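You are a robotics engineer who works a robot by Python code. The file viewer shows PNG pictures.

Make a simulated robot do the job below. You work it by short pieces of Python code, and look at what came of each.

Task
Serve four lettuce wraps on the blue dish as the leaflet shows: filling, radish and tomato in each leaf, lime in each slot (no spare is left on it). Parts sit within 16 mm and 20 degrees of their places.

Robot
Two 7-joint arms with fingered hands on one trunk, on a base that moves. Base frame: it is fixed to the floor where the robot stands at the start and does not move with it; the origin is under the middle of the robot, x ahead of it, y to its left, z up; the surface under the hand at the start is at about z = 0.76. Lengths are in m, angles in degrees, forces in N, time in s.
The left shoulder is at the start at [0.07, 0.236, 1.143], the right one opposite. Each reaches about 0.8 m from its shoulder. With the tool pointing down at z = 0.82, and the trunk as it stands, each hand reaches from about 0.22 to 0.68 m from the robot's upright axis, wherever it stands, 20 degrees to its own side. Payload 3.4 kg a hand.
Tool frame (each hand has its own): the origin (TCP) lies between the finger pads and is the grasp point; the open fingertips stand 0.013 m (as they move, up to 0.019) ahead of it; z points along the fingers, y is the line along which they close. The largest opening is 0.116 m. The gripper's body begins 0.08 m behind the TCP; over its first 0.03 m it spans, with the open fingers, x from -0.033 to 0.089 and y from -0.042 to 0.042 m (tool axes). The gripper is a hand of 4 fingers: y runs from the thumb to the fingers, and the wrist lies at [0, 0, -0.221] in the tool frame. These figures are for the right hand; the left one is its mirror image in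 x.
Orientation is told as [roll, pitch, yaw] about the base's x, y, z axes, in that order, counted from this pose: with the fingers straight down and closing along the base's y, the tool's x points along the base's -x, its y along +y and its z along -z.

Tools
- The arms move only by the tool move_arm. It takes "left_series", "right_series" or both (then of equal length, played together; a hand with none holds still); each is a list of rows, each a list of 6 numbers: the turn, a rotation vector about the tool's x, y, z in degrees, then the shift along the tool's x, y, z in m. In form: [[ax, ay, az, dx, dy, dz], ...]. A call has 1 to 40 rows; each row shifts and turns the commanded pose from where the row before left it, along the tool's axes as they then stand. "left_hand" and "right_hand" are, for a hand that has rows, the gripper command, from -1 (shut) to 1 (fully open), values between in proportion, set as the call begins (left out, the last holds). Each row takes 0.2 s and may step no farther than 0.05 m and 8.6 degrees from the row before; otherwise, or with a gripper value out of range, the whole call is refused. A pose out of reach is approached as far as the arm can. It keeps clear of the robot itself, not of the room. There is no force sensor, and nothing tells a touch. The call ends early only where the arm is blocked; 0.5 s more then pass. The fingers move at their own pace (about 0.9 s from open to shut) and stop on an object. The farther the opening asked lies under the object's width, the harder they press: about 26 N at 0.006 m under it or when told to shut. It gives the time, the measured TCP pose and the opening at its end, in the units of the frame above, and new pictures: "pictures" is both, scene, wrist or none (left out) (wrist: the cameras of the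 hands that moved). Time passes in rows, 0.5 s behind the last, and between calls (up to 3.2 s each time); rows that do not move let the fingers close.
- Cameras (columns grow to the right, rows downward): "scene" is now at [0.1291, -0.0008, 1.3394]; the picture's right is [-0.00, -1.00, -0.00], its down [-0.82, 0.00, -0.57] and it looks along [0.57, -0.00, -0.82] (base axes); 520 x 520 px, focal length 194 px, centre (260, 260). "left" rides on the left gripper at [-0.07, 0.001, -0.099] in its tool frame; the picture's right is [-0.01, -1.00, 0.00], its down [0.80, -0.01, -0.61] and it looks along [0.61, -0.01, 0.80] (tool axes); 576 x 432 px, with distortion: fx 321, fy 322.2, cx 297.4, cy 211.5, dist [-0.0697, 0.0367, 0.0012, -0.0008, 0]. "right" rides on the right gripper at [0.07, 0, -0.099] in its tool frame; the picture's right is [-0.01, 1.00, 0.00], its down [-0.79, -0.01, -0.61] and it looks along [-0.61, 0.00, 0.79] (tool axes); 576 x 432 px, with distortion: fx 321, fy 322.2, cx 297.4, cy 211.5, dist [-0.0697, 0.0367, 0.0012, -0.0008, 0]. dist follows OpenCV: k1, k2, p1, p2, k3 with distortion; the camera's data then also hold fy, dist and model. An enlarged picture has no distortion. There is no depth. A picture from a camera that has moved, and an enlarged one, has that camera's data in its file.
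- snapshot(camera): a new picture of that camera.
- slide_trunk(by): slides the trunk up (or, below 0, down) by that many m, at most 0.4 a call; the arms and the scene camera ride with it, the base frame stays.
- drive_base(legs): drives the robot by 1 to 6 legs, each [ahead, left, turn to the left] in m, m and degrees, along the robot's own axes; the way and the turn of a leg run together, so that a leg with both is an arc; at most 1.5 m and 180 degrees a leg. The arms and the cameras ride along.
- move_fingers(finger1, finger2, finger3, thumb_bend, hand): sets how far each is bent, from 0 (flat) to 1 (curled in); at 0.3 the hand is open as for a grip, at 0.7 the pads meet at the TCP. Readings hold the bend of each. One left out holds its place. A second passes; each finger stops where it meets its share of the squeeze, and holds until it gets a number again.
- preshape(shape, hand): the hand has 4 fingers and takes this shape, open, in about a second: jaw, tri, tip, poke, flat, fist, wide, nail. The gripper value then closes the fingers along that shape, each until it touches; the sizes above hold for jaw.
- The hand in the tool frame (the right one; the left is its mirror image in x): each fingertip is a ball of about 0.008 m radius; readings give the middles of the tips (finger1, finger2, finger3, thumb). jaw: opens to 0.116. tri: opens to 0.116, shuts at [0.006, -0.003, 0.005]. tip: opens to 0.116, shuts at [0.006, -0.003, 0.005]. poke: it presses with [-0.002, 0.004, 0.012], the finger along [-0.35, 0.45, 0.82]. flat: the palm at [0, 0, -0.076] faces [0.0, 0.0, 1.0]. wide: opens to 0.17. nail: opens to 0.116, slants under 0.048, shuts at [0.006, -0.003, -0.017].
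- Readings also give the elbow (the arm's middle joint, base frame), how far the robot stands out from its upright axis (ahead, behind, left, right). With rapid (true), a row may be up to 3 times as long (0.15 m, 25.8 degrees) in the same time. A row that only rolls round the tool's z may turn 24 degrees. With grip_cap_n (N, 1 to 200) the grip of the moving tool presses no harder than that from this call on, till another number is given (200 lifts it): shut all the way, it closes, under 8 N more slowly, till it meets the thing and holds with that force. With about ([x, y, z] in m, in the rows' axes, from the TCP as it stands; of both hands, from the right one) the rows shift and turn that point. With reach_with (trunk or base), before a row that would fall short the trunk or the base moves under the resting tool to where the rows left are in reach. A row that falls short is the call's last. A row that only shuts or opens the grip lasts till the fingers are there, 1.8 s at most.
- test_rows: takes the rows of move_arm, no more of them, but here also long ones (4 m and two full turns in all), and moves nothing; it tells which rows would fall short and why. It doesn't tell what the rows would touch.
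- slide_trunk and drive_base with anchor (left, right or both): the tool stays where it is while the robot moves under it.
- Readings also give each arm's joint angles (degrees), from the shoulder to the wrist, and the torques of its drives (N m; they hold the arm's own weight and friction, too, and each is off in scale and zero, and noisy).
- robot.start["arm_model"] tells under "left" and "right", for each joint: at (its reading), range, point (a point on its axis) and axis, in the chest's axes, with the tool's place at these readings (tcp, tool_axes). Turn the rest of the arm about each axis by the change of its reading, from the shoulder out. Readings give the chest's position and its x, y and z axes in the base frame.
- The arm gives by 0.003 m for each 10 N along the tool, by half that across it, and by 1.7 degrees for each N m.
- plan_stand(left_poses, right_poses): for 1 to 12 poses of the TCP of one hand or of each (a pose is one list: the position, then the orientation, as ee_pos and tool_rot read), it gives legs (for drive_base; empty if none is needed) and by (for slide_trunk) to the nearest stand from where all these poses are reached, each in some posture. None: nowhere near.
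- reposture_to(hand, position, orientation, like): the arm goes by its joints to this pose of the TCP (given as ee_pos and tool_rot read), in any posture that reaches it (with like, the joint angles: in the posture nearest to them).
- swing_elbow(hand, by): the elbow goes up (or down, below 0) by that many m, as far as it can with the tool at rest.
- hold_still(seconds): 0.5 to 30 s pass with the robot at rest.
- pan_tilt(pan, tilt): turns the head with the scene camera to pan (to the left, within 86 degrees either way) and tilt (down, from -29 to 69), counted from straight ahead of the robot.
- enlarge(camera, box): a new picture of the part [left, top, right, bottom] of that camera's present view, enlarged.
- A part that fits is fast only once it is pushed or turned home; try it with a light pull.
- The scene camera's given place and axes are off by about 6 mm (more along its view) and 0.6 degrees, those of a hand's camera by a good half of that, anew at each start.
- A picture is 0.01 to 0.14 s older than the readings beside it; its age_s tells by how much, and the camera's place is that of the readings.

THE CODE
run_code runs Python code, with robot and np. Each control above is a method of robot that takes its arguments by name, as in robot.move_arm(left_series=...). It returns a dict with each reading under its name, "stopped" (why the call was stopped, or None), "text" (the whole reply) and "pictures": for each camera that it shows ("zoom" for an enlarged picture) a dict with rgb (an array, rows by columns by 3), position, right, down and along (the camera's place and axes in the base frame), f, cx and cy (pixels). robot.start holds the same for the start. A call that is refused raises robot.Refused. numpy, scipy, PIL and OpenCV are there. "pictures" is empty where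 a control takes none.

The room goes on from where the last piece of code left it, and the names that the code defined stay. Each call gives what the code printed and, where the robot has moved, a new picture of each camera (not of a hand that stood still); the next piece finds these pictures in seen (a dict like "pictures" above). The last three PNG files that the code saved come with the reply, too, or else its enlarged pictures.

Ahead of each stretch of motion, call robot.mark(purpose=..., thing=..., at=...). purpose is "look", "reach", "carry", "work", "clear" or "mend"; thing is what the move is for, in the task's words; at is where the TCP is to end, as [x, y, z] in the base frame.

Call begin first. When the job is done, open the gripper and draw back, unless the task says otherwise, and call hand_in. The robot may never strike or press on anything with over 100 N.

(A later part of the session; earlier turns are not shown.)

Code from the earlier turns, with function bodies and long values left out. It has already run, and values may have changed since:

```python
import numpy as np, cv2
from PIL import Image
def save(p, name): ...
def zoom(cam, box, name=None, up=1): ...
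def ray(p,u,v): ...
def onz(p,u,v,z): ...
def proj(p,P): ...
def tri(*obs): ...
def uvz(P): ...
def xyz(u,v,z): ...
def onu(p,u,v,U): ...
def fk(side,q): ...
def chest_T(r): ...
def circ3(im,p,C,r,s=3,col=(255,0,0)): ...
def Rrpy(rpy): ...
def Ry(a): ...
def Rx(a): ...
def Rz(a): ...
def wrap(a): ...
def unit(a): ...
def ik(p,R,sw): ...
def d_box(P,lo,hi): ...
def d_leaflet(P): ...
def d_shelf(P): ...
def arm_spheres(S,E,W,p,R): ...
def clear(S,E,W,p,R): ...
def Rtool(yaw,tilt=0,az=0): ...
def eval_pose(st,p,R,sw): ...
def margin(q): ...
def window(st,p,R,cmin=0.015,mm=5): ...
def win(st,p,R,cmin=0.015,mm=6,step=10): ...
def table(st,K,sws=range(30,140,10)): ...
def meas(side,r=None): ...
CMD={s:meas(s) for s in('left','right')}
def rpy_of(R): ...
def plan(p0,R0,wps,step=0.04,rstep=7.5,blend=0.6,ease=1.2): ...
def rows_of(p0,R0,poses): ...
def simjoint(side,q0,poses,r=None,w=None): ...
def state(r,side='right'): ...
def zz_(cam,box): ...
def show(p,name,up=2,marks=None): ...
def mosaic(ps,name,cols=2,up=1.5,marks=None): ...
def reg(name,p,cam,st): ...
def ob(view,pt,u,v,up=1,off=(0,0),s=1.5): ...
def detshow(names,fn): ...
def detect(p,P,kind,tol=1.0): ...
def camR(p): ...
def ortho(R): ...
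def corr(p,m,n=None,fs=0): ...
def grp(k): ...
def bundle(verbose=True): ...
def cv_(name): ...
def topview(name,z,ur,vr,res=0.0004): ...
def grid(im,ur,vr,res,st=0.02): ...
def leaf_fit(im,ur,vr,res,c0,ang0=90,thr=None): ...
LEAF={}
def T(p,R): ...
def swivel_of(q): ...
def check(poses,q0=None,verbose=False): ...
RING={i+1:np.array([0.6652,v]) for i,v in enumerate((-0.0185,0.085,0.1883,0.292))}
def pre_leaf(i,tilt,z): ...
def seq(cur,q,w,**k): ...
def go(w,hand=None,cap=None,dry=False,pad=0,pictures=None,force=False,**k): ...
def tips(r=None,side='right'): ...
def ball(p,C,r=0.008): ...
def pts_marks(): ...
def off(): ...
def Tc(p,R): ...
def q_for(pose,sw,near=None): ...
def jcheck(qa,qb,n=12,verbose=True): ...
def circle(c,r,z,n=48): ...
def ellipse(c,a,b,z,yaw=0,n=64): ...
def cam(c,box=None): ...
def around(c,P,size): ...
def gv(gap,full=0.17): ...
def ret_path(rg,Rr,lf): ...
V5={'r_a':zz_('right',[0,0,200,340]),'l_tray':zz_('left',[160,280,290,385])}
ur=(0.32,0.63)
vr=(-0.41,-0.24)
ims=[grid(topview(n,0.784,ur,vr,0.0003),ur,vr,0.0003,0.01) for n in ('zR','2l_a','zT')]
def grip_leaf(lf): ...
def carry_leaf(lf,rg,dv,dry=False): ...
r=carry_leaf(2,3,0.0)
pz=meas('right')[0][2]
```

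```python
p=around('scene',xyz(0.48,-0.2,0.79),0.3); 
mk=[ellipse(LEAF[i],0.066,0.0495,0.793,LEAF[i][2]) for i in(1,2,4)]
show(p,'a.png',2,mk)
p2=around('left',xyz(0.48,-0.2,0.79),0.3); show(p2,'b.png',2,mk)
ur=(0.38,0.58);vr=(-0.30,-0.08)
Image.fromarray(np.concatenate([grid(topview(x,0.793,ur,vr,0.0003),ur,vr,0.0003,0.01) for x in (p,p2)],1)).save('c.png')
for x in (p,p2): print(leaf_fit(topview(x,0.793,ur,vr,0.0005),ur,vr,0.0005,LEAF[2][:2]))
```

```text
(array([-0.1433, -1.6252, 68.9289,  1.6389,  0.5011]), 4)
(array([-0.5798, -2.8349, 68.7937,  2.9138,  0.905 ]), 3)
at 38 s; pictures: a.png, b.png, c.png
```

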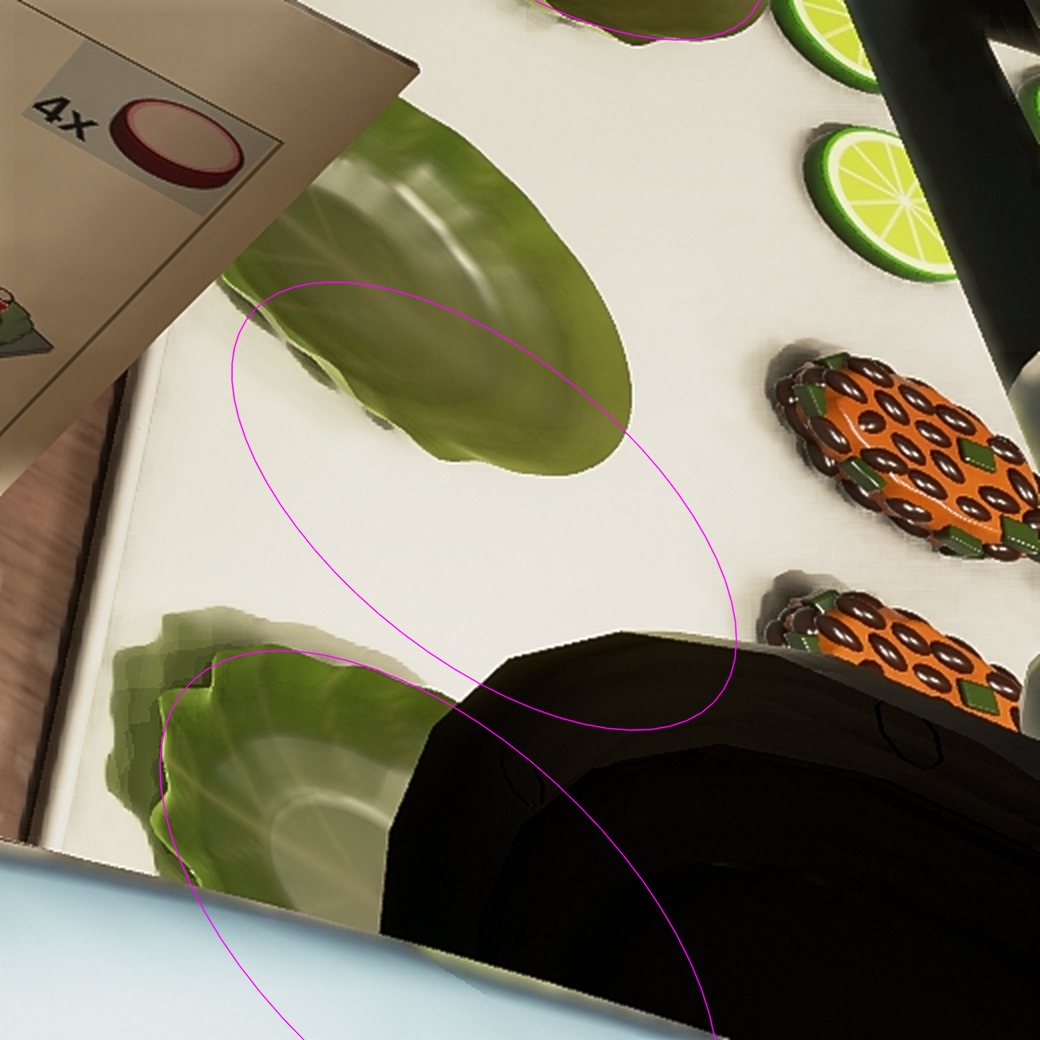

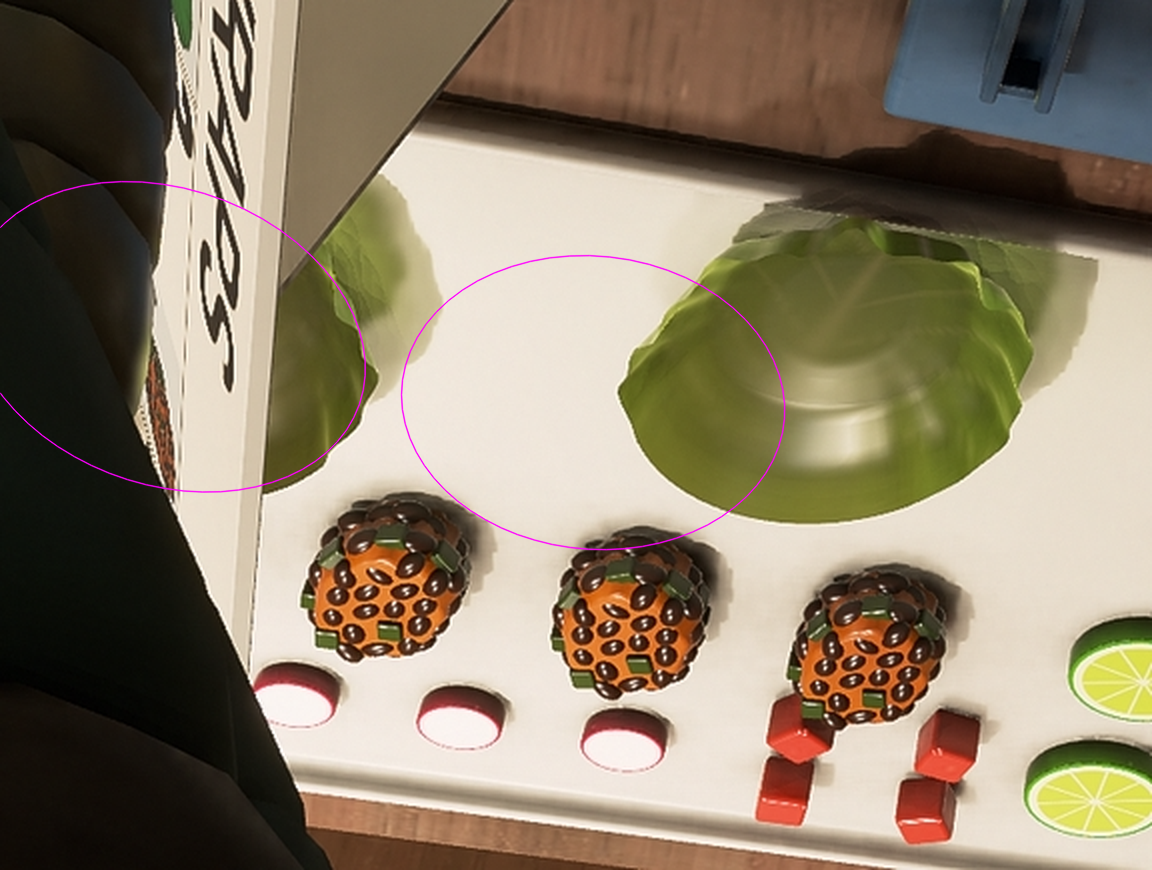

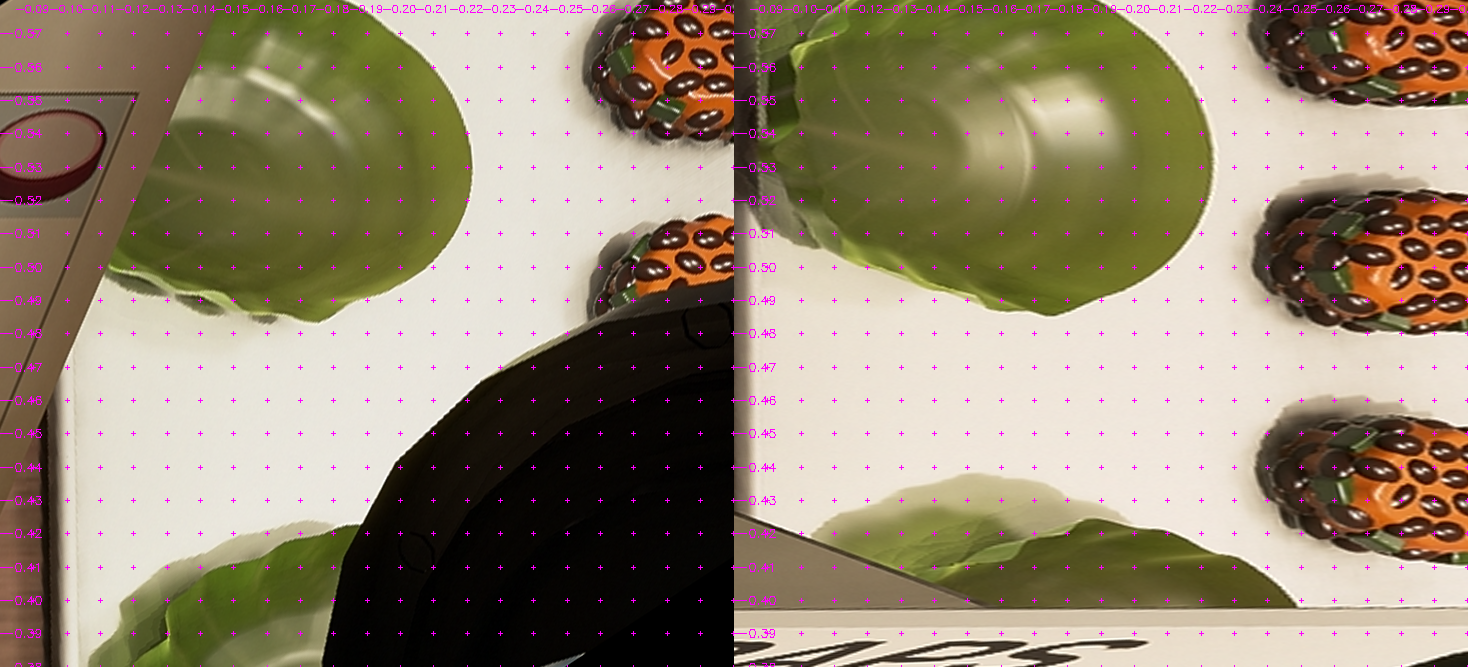

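```python
LEAF[2]=np.array([0.539,-0.157,84,0.066,0.0495])
Rl=Rtool(-6)
w=[(*T((0.645,0.16,0.825),Rtool(-88)),0.03),T((0.61,-0.02,0.835),Rtool(-45)),T((0.55,-0.145,0.832),Rl),(*T((0.539,-0.157,0.818),Rl),0.025)]
robot.mark(purpose='mend',thing='lettuce leaf that slipped back onto the tray',at=list(xyz(0.539,-0.157,0.783)))
r=go(w,hand=gv(0.142),blend=0.45)
p=cam('right'); ur=(0.46,0.62);vr=(-0.25,-0.06)
for z in (0.792,0.794,0.796): print(leaf_fit(topview(p,z,ur,vr,0.0004),ur,vr,0.0004,LEAF[2][:2],84))
Image.fromarray(grid(topview(p,0.794,ur,vr,0.0002),ur,vr,0.0002,0.01)).save('a.png')
```

```text
rows 15 min leaflet 73 mm (row 10), shelf 19 mm (row 0), joint margin 29; end swivel 125 [  53.  105. -100.  115.   77.  -44.  -37.]
t 41.4 stopped None | tcp uvz [ 0.539  -0.1541  0.819 ] rpy [-0.1, 0.0, 0.8] gap 0.1395 q [50.5, 105.3, -98.2, 115.4, 76.8, -43.9, -35.7] elbow [ 0.3757 -0.2886  1.2652] chest [0.0607, 0.1272, 1.2383]
   cmd-meas mm [-0.  -2.9 -1. ] deg [0.1 0.  0.2]
   swivel 126
(array([ 0.5383, -0.1528, 80.2765,  0.0651,  0.0496]), 99)
(array([ 0.5373, -0.1526, 80.7398,  0.0641,  0.0486]), 102)
(array([ 0.5361, -0.1528, 80.7929,  0.0636,  0.0479]), 88)
at 41 s; pictures: scene, right, a.png
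```

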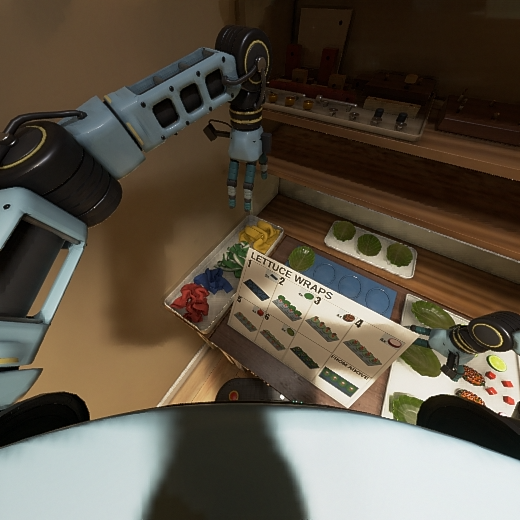

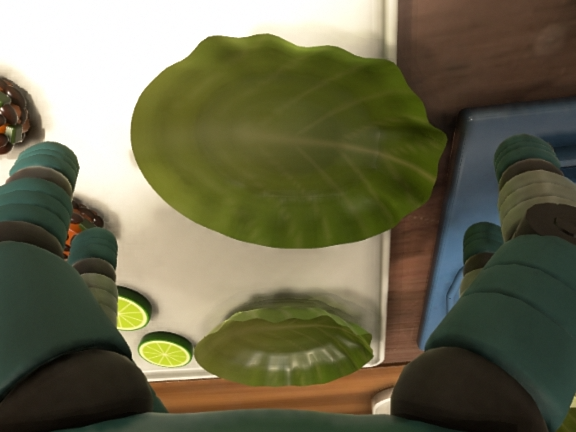

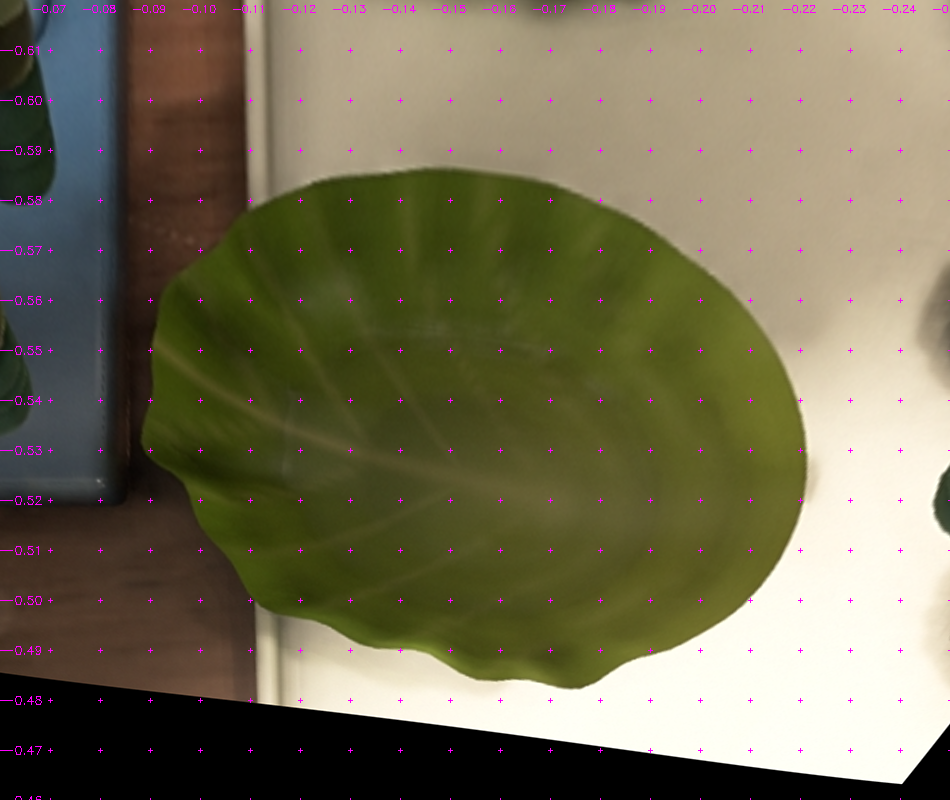

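```python
LEAF[2]=np.array([0.5388,-0.155,79.5,0.066,0.0495])
def grip_leaf(lf,z=0.7825):
    Rl=Rtool(LEAF[lf][2]-90)
    r=go([(*Tc((*LEAF[lf][:2],z),Rl),0.018)],hand=gv(0.135))
    r=go([CMD['right']],hand=-1,cap=5,pad=6,ease=0.01); print(r['right_fingertips'],[uvz(t) for t in tips()])
    return Rl
Rl=grip_leaf(2)
show(cam('right',[60,100,220,290]),'a.png',1.7); show(cam('right',[390,100,560,290]),'b.png',1.7); show(around('left',meas('right')[0],0.2),'c.png',1.7)
```

```text
rows 4 min leaflet 112 mm (row 0), shelf 123 mm (row 0), joint margin 30; end swivel 129 [  49.   99. -102.  109.   75.  -39.  -30.]
t 42.7 stopped None | tcp uvz [ 0.5381 -0.1559  0.7836] rpy [0.1, 0.4, -3.2] gap 0.1362 q [48.4, 99.4, -101.0, 109.5, 75.5, -39.2, -30.6] elbow [ 0.3967 -0.2804  1.2468] chest [0.0607, 0.1273, 1.2383]
   cmd-meas mm [ 0.7 -1.9 -2.1] deg [-0.12 -0.39 -0.3 ]
   swivel 129
rows 7 min leaflet 115 mm (row 3), shelf 134 mm (row 4), joint margin 35; end swivel 129 [  48.   99. -101.  109.   75.  -39.  -30.]
t 44.8 stopped None | tcp uvz [ 0.5379 -0.1569  0.7839] rpy [0.1, 0.1, -3.4] gap 0.1203 q [48.4, 99.7, -101.0, 109.8, 75.3, -39.0, -30.1] elbow [ 0.3944 -0.2809  1.2481] chest [0.0603, 0.1274, 1.2383]
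   cmd-meas mm [ 0.9 -0.9 -2.4] deg [-0.11 -0.09 -0.1 ]
   swivel 129
[[0.0183, 0.0658, 0.0041], [-0.0186, 0.066, 0.0043], [-0.0193, -0.0672, 0.0044], [0.0189, -0.0687, 0.0026]] [array([ 0.5318, -0.0889,  0.7799]), array([ 0.5681, -0.0954,  0.7797]), array([ 0.5447, -0.2265,  0.7793]), array([ 0.5069, -0.2211,  0.7812])]
at 45 s; pictures: scene, right, a.png, b.png, c.png
```

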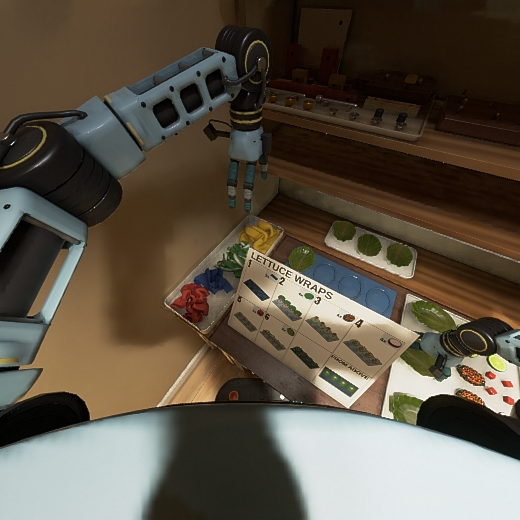

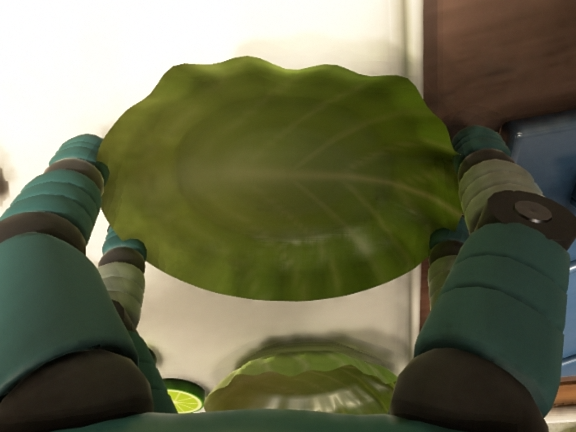

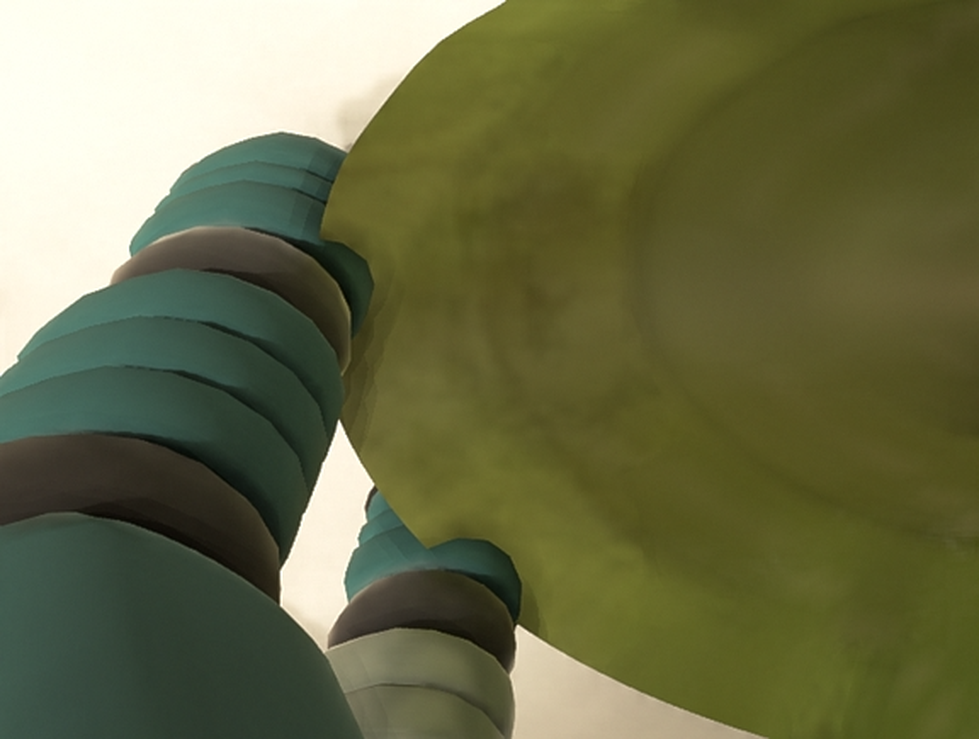

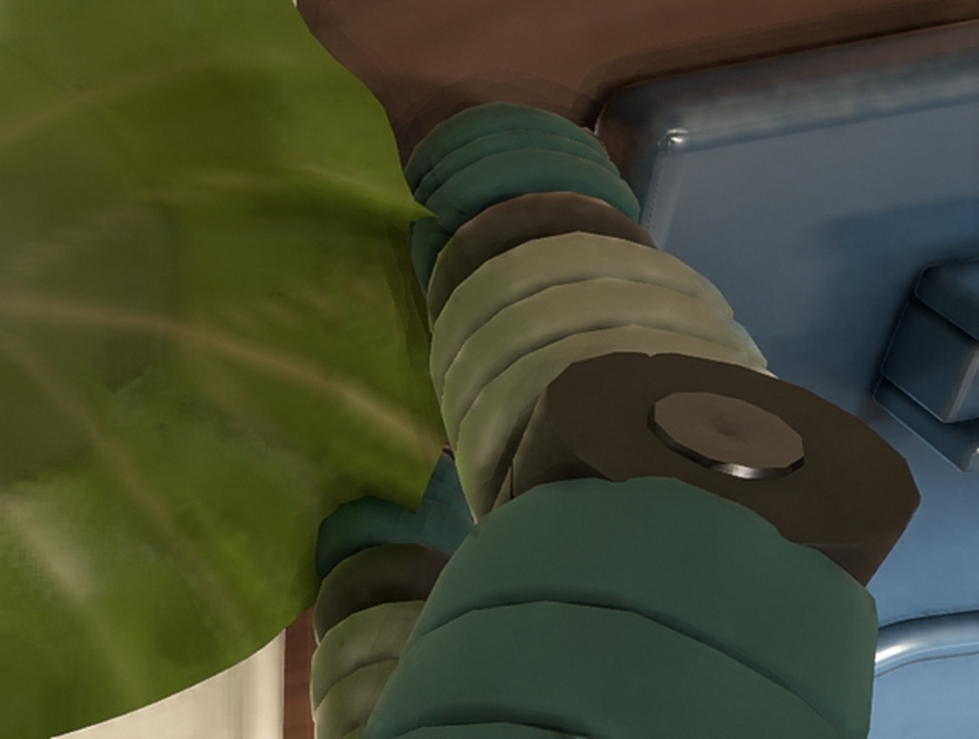

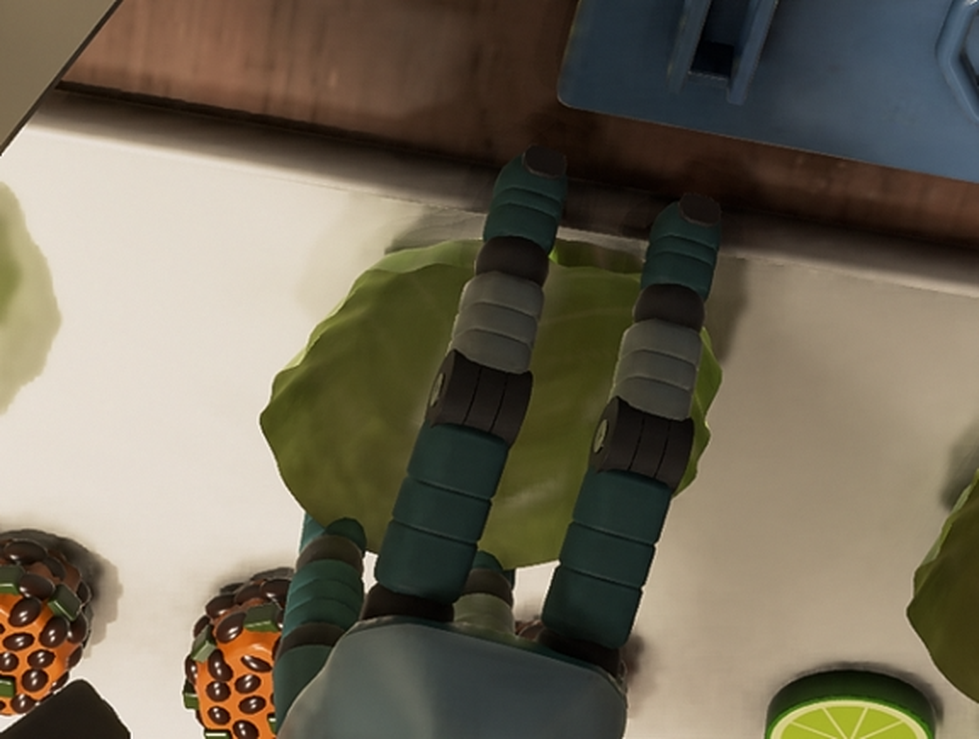

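```python
robot.mark(purpose='carry',thing='lettuce leaf to the blue dish',at=list(xyz(*RING[3],0.79)))
r=go([Tc((0.541,-0.156,0.825),Rl)],step=0.015); print(r['right_fingertips'])
show(cam('right',[60,100,220,290]),'a.png',1.3); show(cam('right',[390,100,560,290]),'b.png',1.3); show(around('left',meas('right')[0],0.2),'c.png',1.3)
```

```text
rows 4 min leaflet 107 mm (row 3), shelf 118 mm (row 3), joint margin 29; end swivel 125 [ 51. 105. -97. 115.  78. -45. -33.]
t 46.1 stopped None | tcp uvz [ 0.5428 -0.1557  0.8235] rpy [0.0, 0.2, -3.4] gap 0.12 q [54.7, 105.7, -100.6, 114.8, 77.9, -45.7, -33.4] elbow [ 0.3735 -0.288   1.2644] chest [0.0607, 0.1277, 1.2405]
   cmd-meas mm [-0.9 -1.2 -0.9] deg [-0.01 -0.2  -0.1 ]
   swivel 124
[[0.0183, 0.0658, 0.0041], [-0.0189, 0.0651, 0.0053], [-0.0193, -0.0672, 0.0044], [0.0189, -0.0687, 0.0026]]
at 46 s; pictures: scene, right, a.png, b.png, c.png
```

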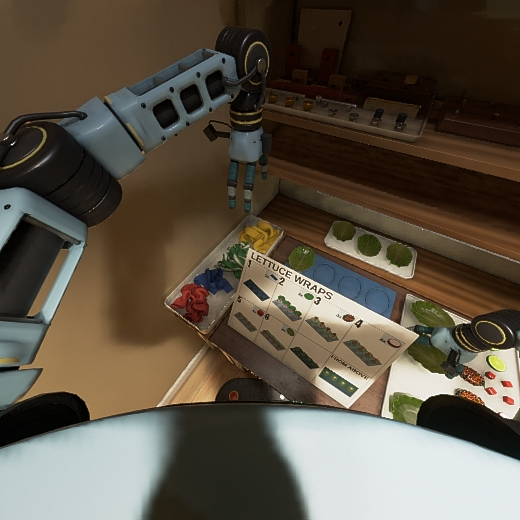

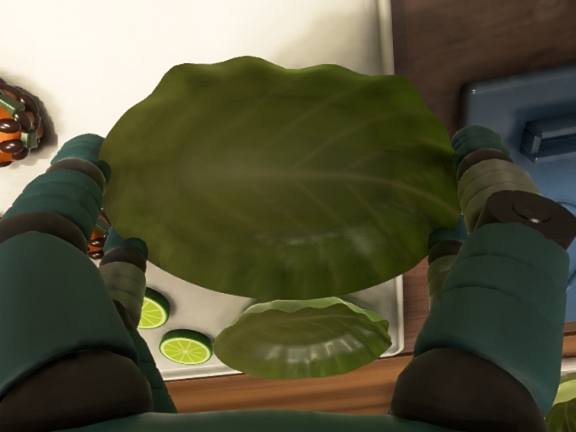

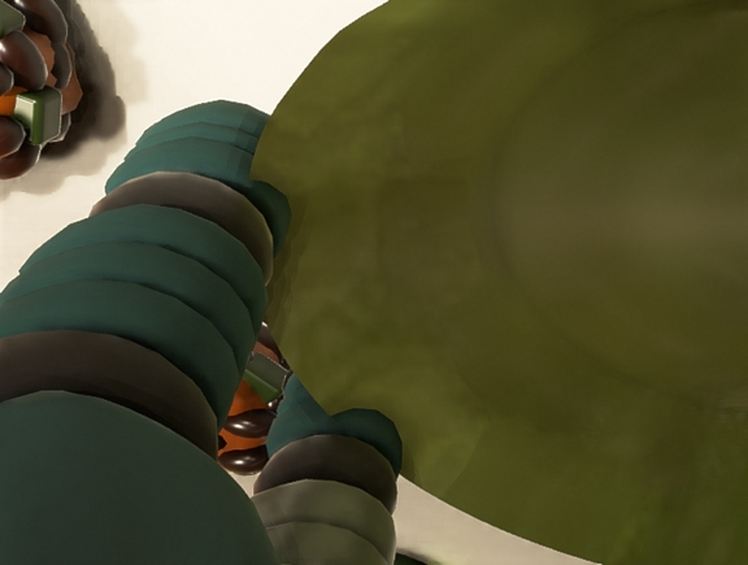

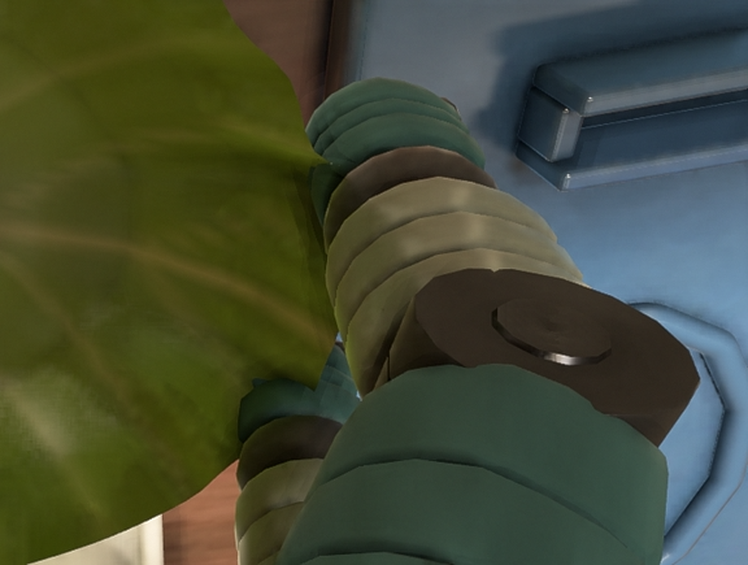

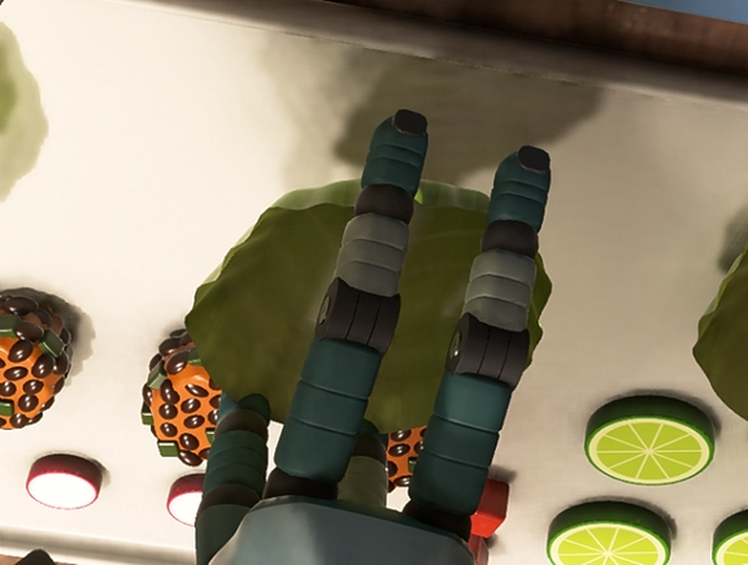

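```python
def carry_leaf(rg,dv=0,du=0,dyaw=0,dry=False):
    Rr=Rtool(-90+dyaw); v=RING[rg][1]+dv
    if rg>1: w=[T((0.61,-0.05,0.832),Rtool(-58)),T((0.64,v-0.035,0.826),Rr)]
    else: w=[T((0.635,-0.09,0.826),Rtool(-70))]
    w+=[(*T((0.6645+du,v-0.003,0.811),Rr),0.025),(*T((0.6652+du,v,0.80),Rr),0.015)]
    return go(w,blend=0.45,dry=dry,step=0.035,rstep=7)
r=carry_leaf(3,du=0.002,dyaw=2); print(r['right_fingertips'])
pz=meas('right')[0][2]
show(cam('right'),'a.png',1.5,[ellipse(RING[3],0.065,0.0495,pz+0.009)])
show(around('left',xyz(0.65,0.22,0.79),0.28),'b.png',1.5,[ellipse(RING[3],0.065,0.0495,pz+0.009)])
```

```text
rows 17 min leaflet 81 mm (row 3), shelf 15 mm (row 14), joint margin 30; end swivel 91 [ 65.  38. -90.  66.  77. -68.  61.]
t 50.1 stopped None | tcp uvz [0.6688 0.1895 0.8004] rpy [-0.1, 0.1, -80.9] gap 0.1182 q [63.4, 38.5, -87.5, 66.8, 75.8, -68.7, 61.3] elbow [ 0.5158 -0.0512  1.1395] chest [0.0617, 0.129, 1.2415]
   cmd-meas mm [-1.6 -1.2 -0.4] deg [-0.08 -0.11 -0.1 ]
   swivel 90
[[0.0189, 0.0643, 0.0042], [-0.0189, 0.0651, 0.0053], [-0.0188, -0.065, 0.0049], [0.0177, -0.0667, 0.003]]
at 50 s; pictures: scene, right, a.png, b.png
```

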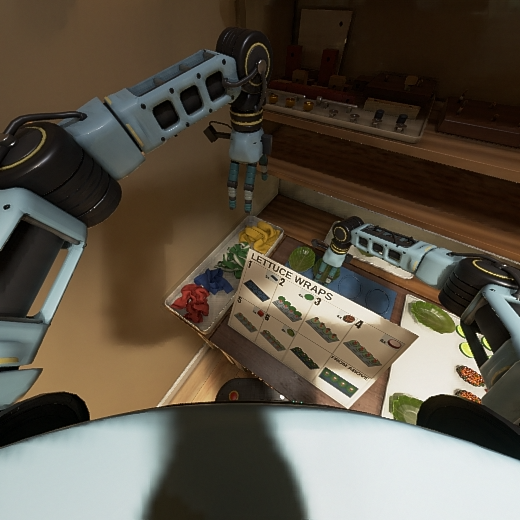

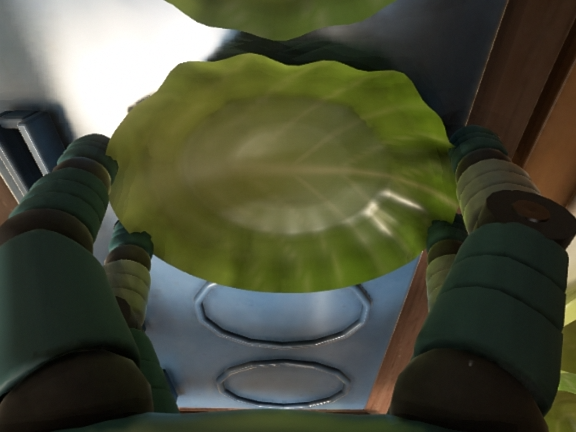

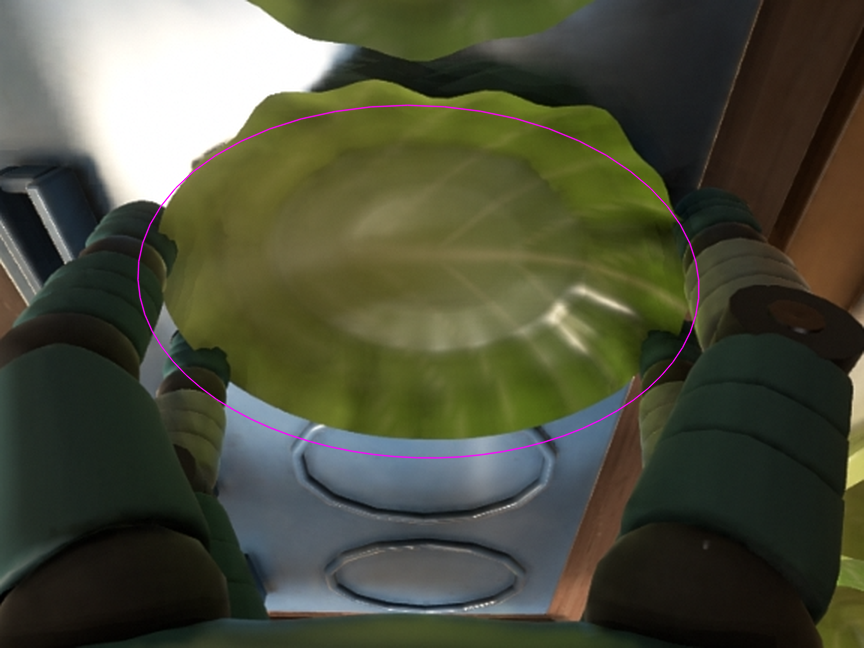

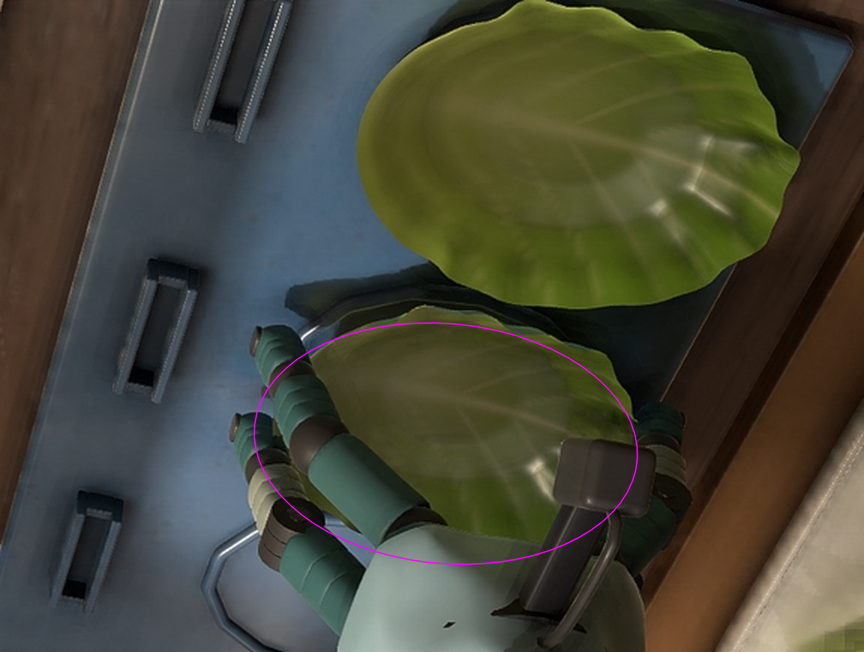

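```python
Rr=Rtool(-89)
r=go([(*Tc((0.6665,0.1872,0.7915),Rr),0.012)])
robot.mark(purpose='clear',thing='lettuce leaf',at=list(xyz(0.663,0.187,0.816)))
r=go([CMD['right']],hand=gv(0.142),ease=0.01)
show(cam('right'),'a.png',1.5,[ellipse(RING[3],0.066,0.0495,0.799)])
w,Rl=ret_path(3,Rr,1)
w=w[:3]+[T((0.42,-0.185,0.835),Rl),(*T((*LEAF[1][:2],0.812),Rl),0.025)]
go(w,blend=0.45,dry=True)
```

```text
rows 2 min leaflet 75 mm (row 1), shelf 26 mm (row 0), joint margin 47; end swivel 90 [ 62.  38. -88.  66.  76. -68.  62.]
t 50.9 stopped None | tcp uvz [0.6661 0.1866 0.7935] rpy [0.3, 0.2, -82.0] gap 0.1133 q [63.9, 38.7, -89.8, 67.0, 76.7, -67.0, 62.9] elbow [ 0.5155 -0.0544  1.1388] chest [0.0602, 0.1297, 1.2411]
   cmd-meas mm [-1.2 -0.6 -2.4] deg [-0.24  0.27  0.  ]
   swivel 91
rows 1 min leaflet 78 mm (row 0), shelf 29 mm (row 0), joint margin 48; end swivel 92 [ 64.  38. -90.  65.  77. -67.  62.]
t 52.1 stopped None | tcp uvz [0.6653 0.187  0.791 ] rpy [-0.1, 0.1, -81.9] gap 0.1434 q [63.8, 38.6, -89.9, 66.7, 77.0, -66.9, 62.7] elbow [ 0.5146 -0.0492  1.1369] chest [0.0615, 0.1292, 1.2408]
   cmd-meas mm [-0.3 -1.   0.1] deg [-0.09 -0.11 -0.1 ]
   swivel 92
rows 18 min leaflet 43 mm (row 11), shelf 15 mm (row 1), joint margin 9; end swivel 151 [  50.  122. -125.  135.   40.  -30.  -25.]
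NOT MOVED: every row is in reach
at 52 s; pictures: scene, right, a.png
```

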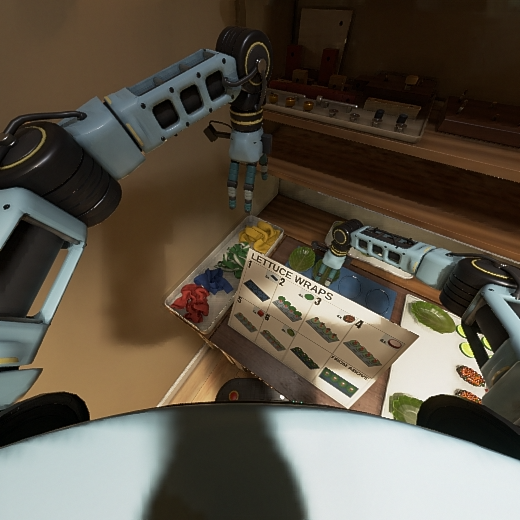

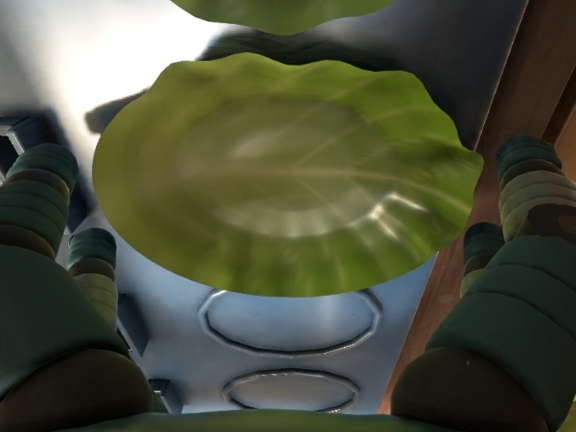

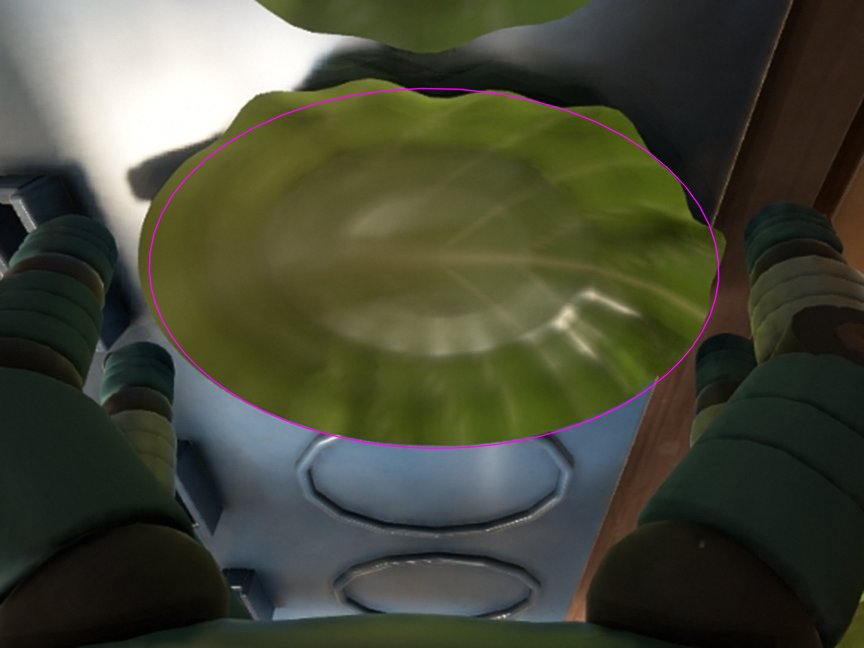

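```python
w=w[:2]+[T((0.61,-0.05,0.84),Rtool(-42)),T((0.52,-0.175,0.838),Rtool(-5)),T((0.39,-0.187,0.83),Rl),(*T((*LEAF[1][:2],0.812),Rl),0.025)]
robot.mark(purpose='reach',thing='lettuce leaf',at=list(xyz(*LEAF[1][:2],0.783)))
r=go(w,blend=0.45)
p=cam('right'); ur=(0.30,0.45);vr=(-0.28,-0.09)
for z in (0.792,0.794): print(leaf_fit(topview(p,z,ur,vr,0.0004),ur,vr,0.0004,LEAF[1][:2],92))
Image.fromarray(grid(topview(p,0.793,ur,vr,0.00025),ur,vr,0.00025,0.01)).save('a.png')
show(around('left',xyz(0.65,0.22,0.79),0.32),'b.png',1.5,[ellipse(RING[i],0.066,0.0495,0.799) for i in(3,4)])
```

```text
rows 19 min leaflet 72 mm (row 10), shelf 15 mm (row 1), joint margin 9; end swivel 149 [  53.  123. -127.  135.   41.  -31.  -27.]
t 56.4 stopped None | tcp uvz [ 0.3683 -0.1856  0.8126] rpy [0.3, -0.1, 9.5] gap 0.1402 q [52.9, 123.4, -126.8, 135.5, 40.2, -31.1, -26.0] elbow [ 0.2913 -0.3031  1.307 ] chest [0.0593, 0.1275, 1.2407]
   cmd-meas mm [ 3.1 -1.8 -0.6] deg [-0.31  0.05  0.24]
   swivel 149
(array([ 0.3717, -0.1861, 92.5701,  0.0671,  0.0498]), 120)
(array([ 0.3705, -0.186 , 92.9035,  0.0658,  0.0489]), 120)
at 56 s; pictures: scene, right, a.png, b.png
```

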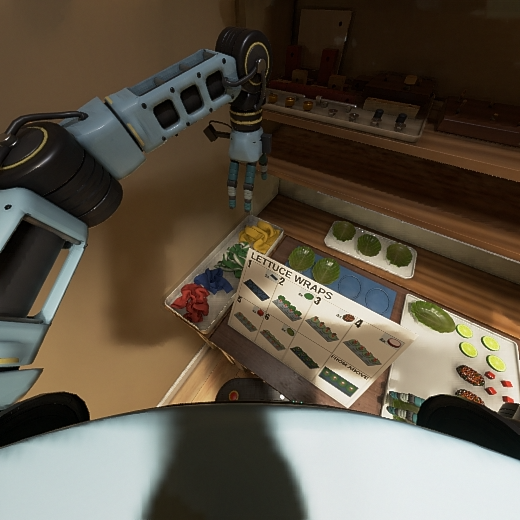

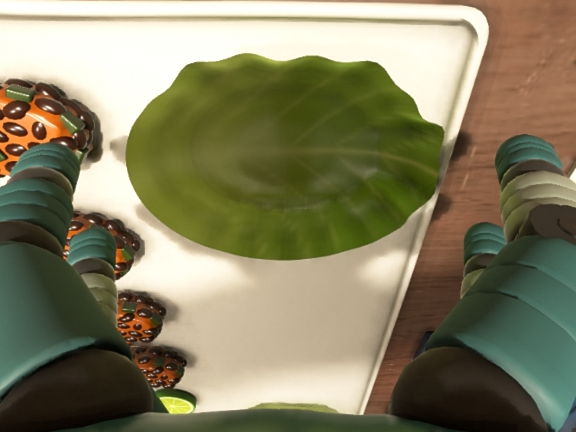

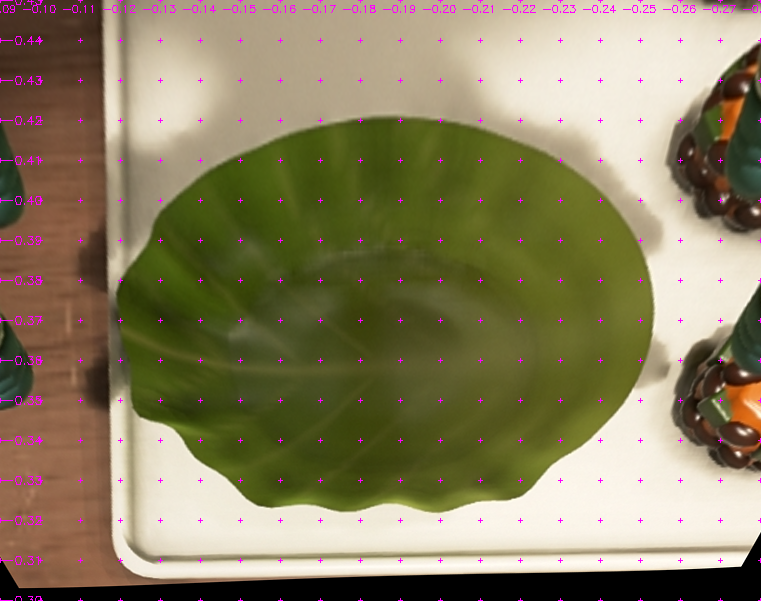

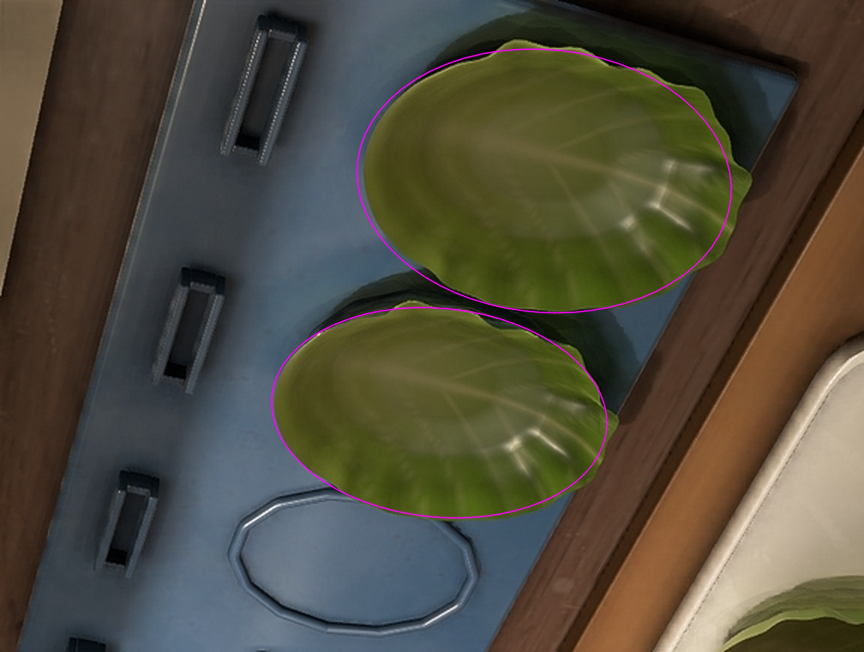

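```python
LEAF[1]=np.array([0.371,-0.186,92.7,0.066,0.0495])
def grip_leaf(lf,z=0.784,g=0.134):
    Rl=Rtool(LEAF[lf][2]-90)
    r=go([(*Tc((*LEAF[lf][:2],z),Rl),0.018)],hand=gv(g))
    r=go([CMD['right']],hand=-1,cap=5,pad=4,ease=0.01); print(r['right_fingertips'],[uvz(t) for t in tips()])
    return Rl
Rl=grip_leaf(1)
show(cam('right'),'a.png',1.5)
```

```text
rows 3 min leaflet 112 mm (row 1), shelf 289 mm (row 0), joint margin 11; end swivel 151 [  58.  116. -132.  129.   37.  -30.  -21.]
t 57.6 stopped None | tcp uvz [ 0.3751 -0.1873  0.7838] rpy [0.3, -0.1, 9.5] gap 0.1344 q [54.0, 116.4, -129.8, 130.1, 35.7, -28.9, -19.1] elbow [ 0.319  -0.3058  1.2853] chest [0.0582, 0.1276, 1.2377]
   cmd-meas mm [-0.9 -0.5 -0.4] deg [-0.31  0.05  0.2 ]
   swivel 153
rows 5 min leaflet 112 mm (row 0), shelf 291 mm (row 0), joint margin 14; end swivel 152 [  54.  116. -129.  130.   37.  -29.  -19.]
t 59.1 stopped None | tcp uvz [ 0.3738 -0.1868  0.7854] rpy [0.2, 0.0, 9.5] gap 0.1158 q [53.9, 116.5, -129.6, 130.2, 36.0, -28.9, -19.3] elbow [ 0.3193 -0.3069  1.2841] chest [0.0578, 0.1277, 1.2377]
   cmd-meas mm [ 0.3 -1.  -2. ] deg [-0.2  -0.03  0.2 ]
   swivel 153
[[0.0183, 0.0688, 0.0036], [-0.0189, 0.0656, 0.0042], [-0.0189, -0.0647, 0.0049], [0.0197, -0.0663, 0.0044]] [array([ 0.3525, -0.1188,  0.782 ]), array([ 0.3898, -0.1204,  0.7814]), array([ 0.3955, -0.2505,  0.7803]), array([ 0.357 , -0.2538,  0.7808])]
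at 59 s; pictures: scene, right, a.png
```

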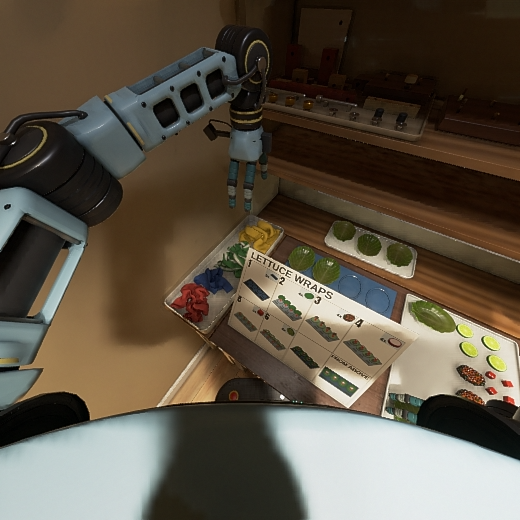

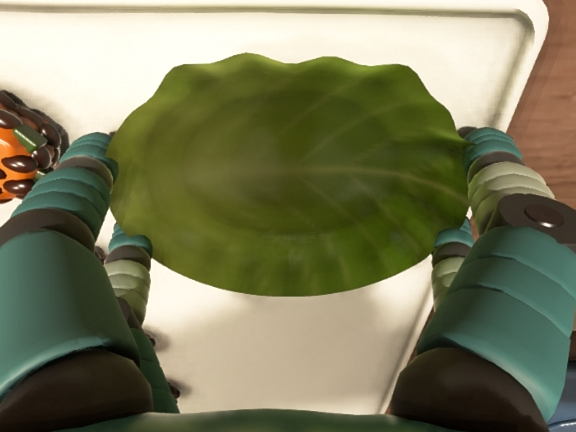

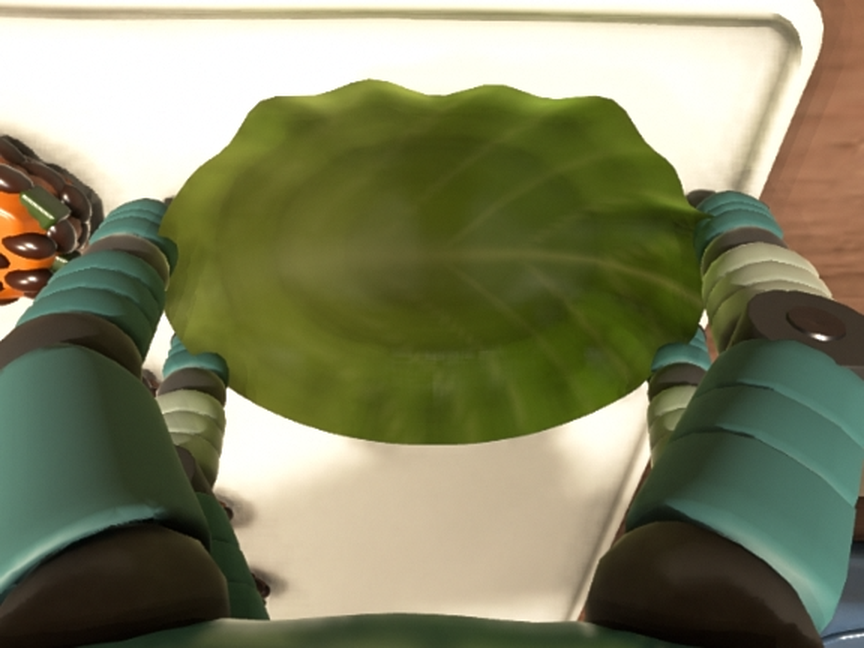

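```python
robot.mark(purpose='carry',thing='lettuce leaf to the blue dish',at=list(xyz(*RING[2],0.793)))
r=go([Tc((0.378,-0.187,0.822),Rl)],step=0.015,hand=gv(0.111)); print(r['right_fingertips'])
show(cam('right'),'a.png',1.5)
```

```text
rows 4 min leaflet 112 mm (row 0), shelf 281 mm (row 3), joint margin 9; end swivel 149 [  47.  123. -120.  135.   45.  -30.  -28.]
t 60.5 stopped None | tcp uvz [ 0.3794 -0.188   0.8205] rpy [0.3, 0.0, 9.5] gap 0.1156 q [46.2, 123.2, -119.5, 135.7, 44.3, -29.2, -26.7] elbow [ 0.3051 -0.3012  1.3158] chest [0.0581, 0.1275, 1.2377]
   cmd-meas mm [-1.1  0.  -0.5] deg [-0.3  -0.05  0.2 ]
   swivel 150
[[0.0183, 0.0688, 0.0036], [-0.0189, 0.0656, 0.0042], [-0.0195, -0.0641, 0.0054], [0.0184, -0.0656, 0.0048]]
at 61 s; pictures: scene, right, a.png
```

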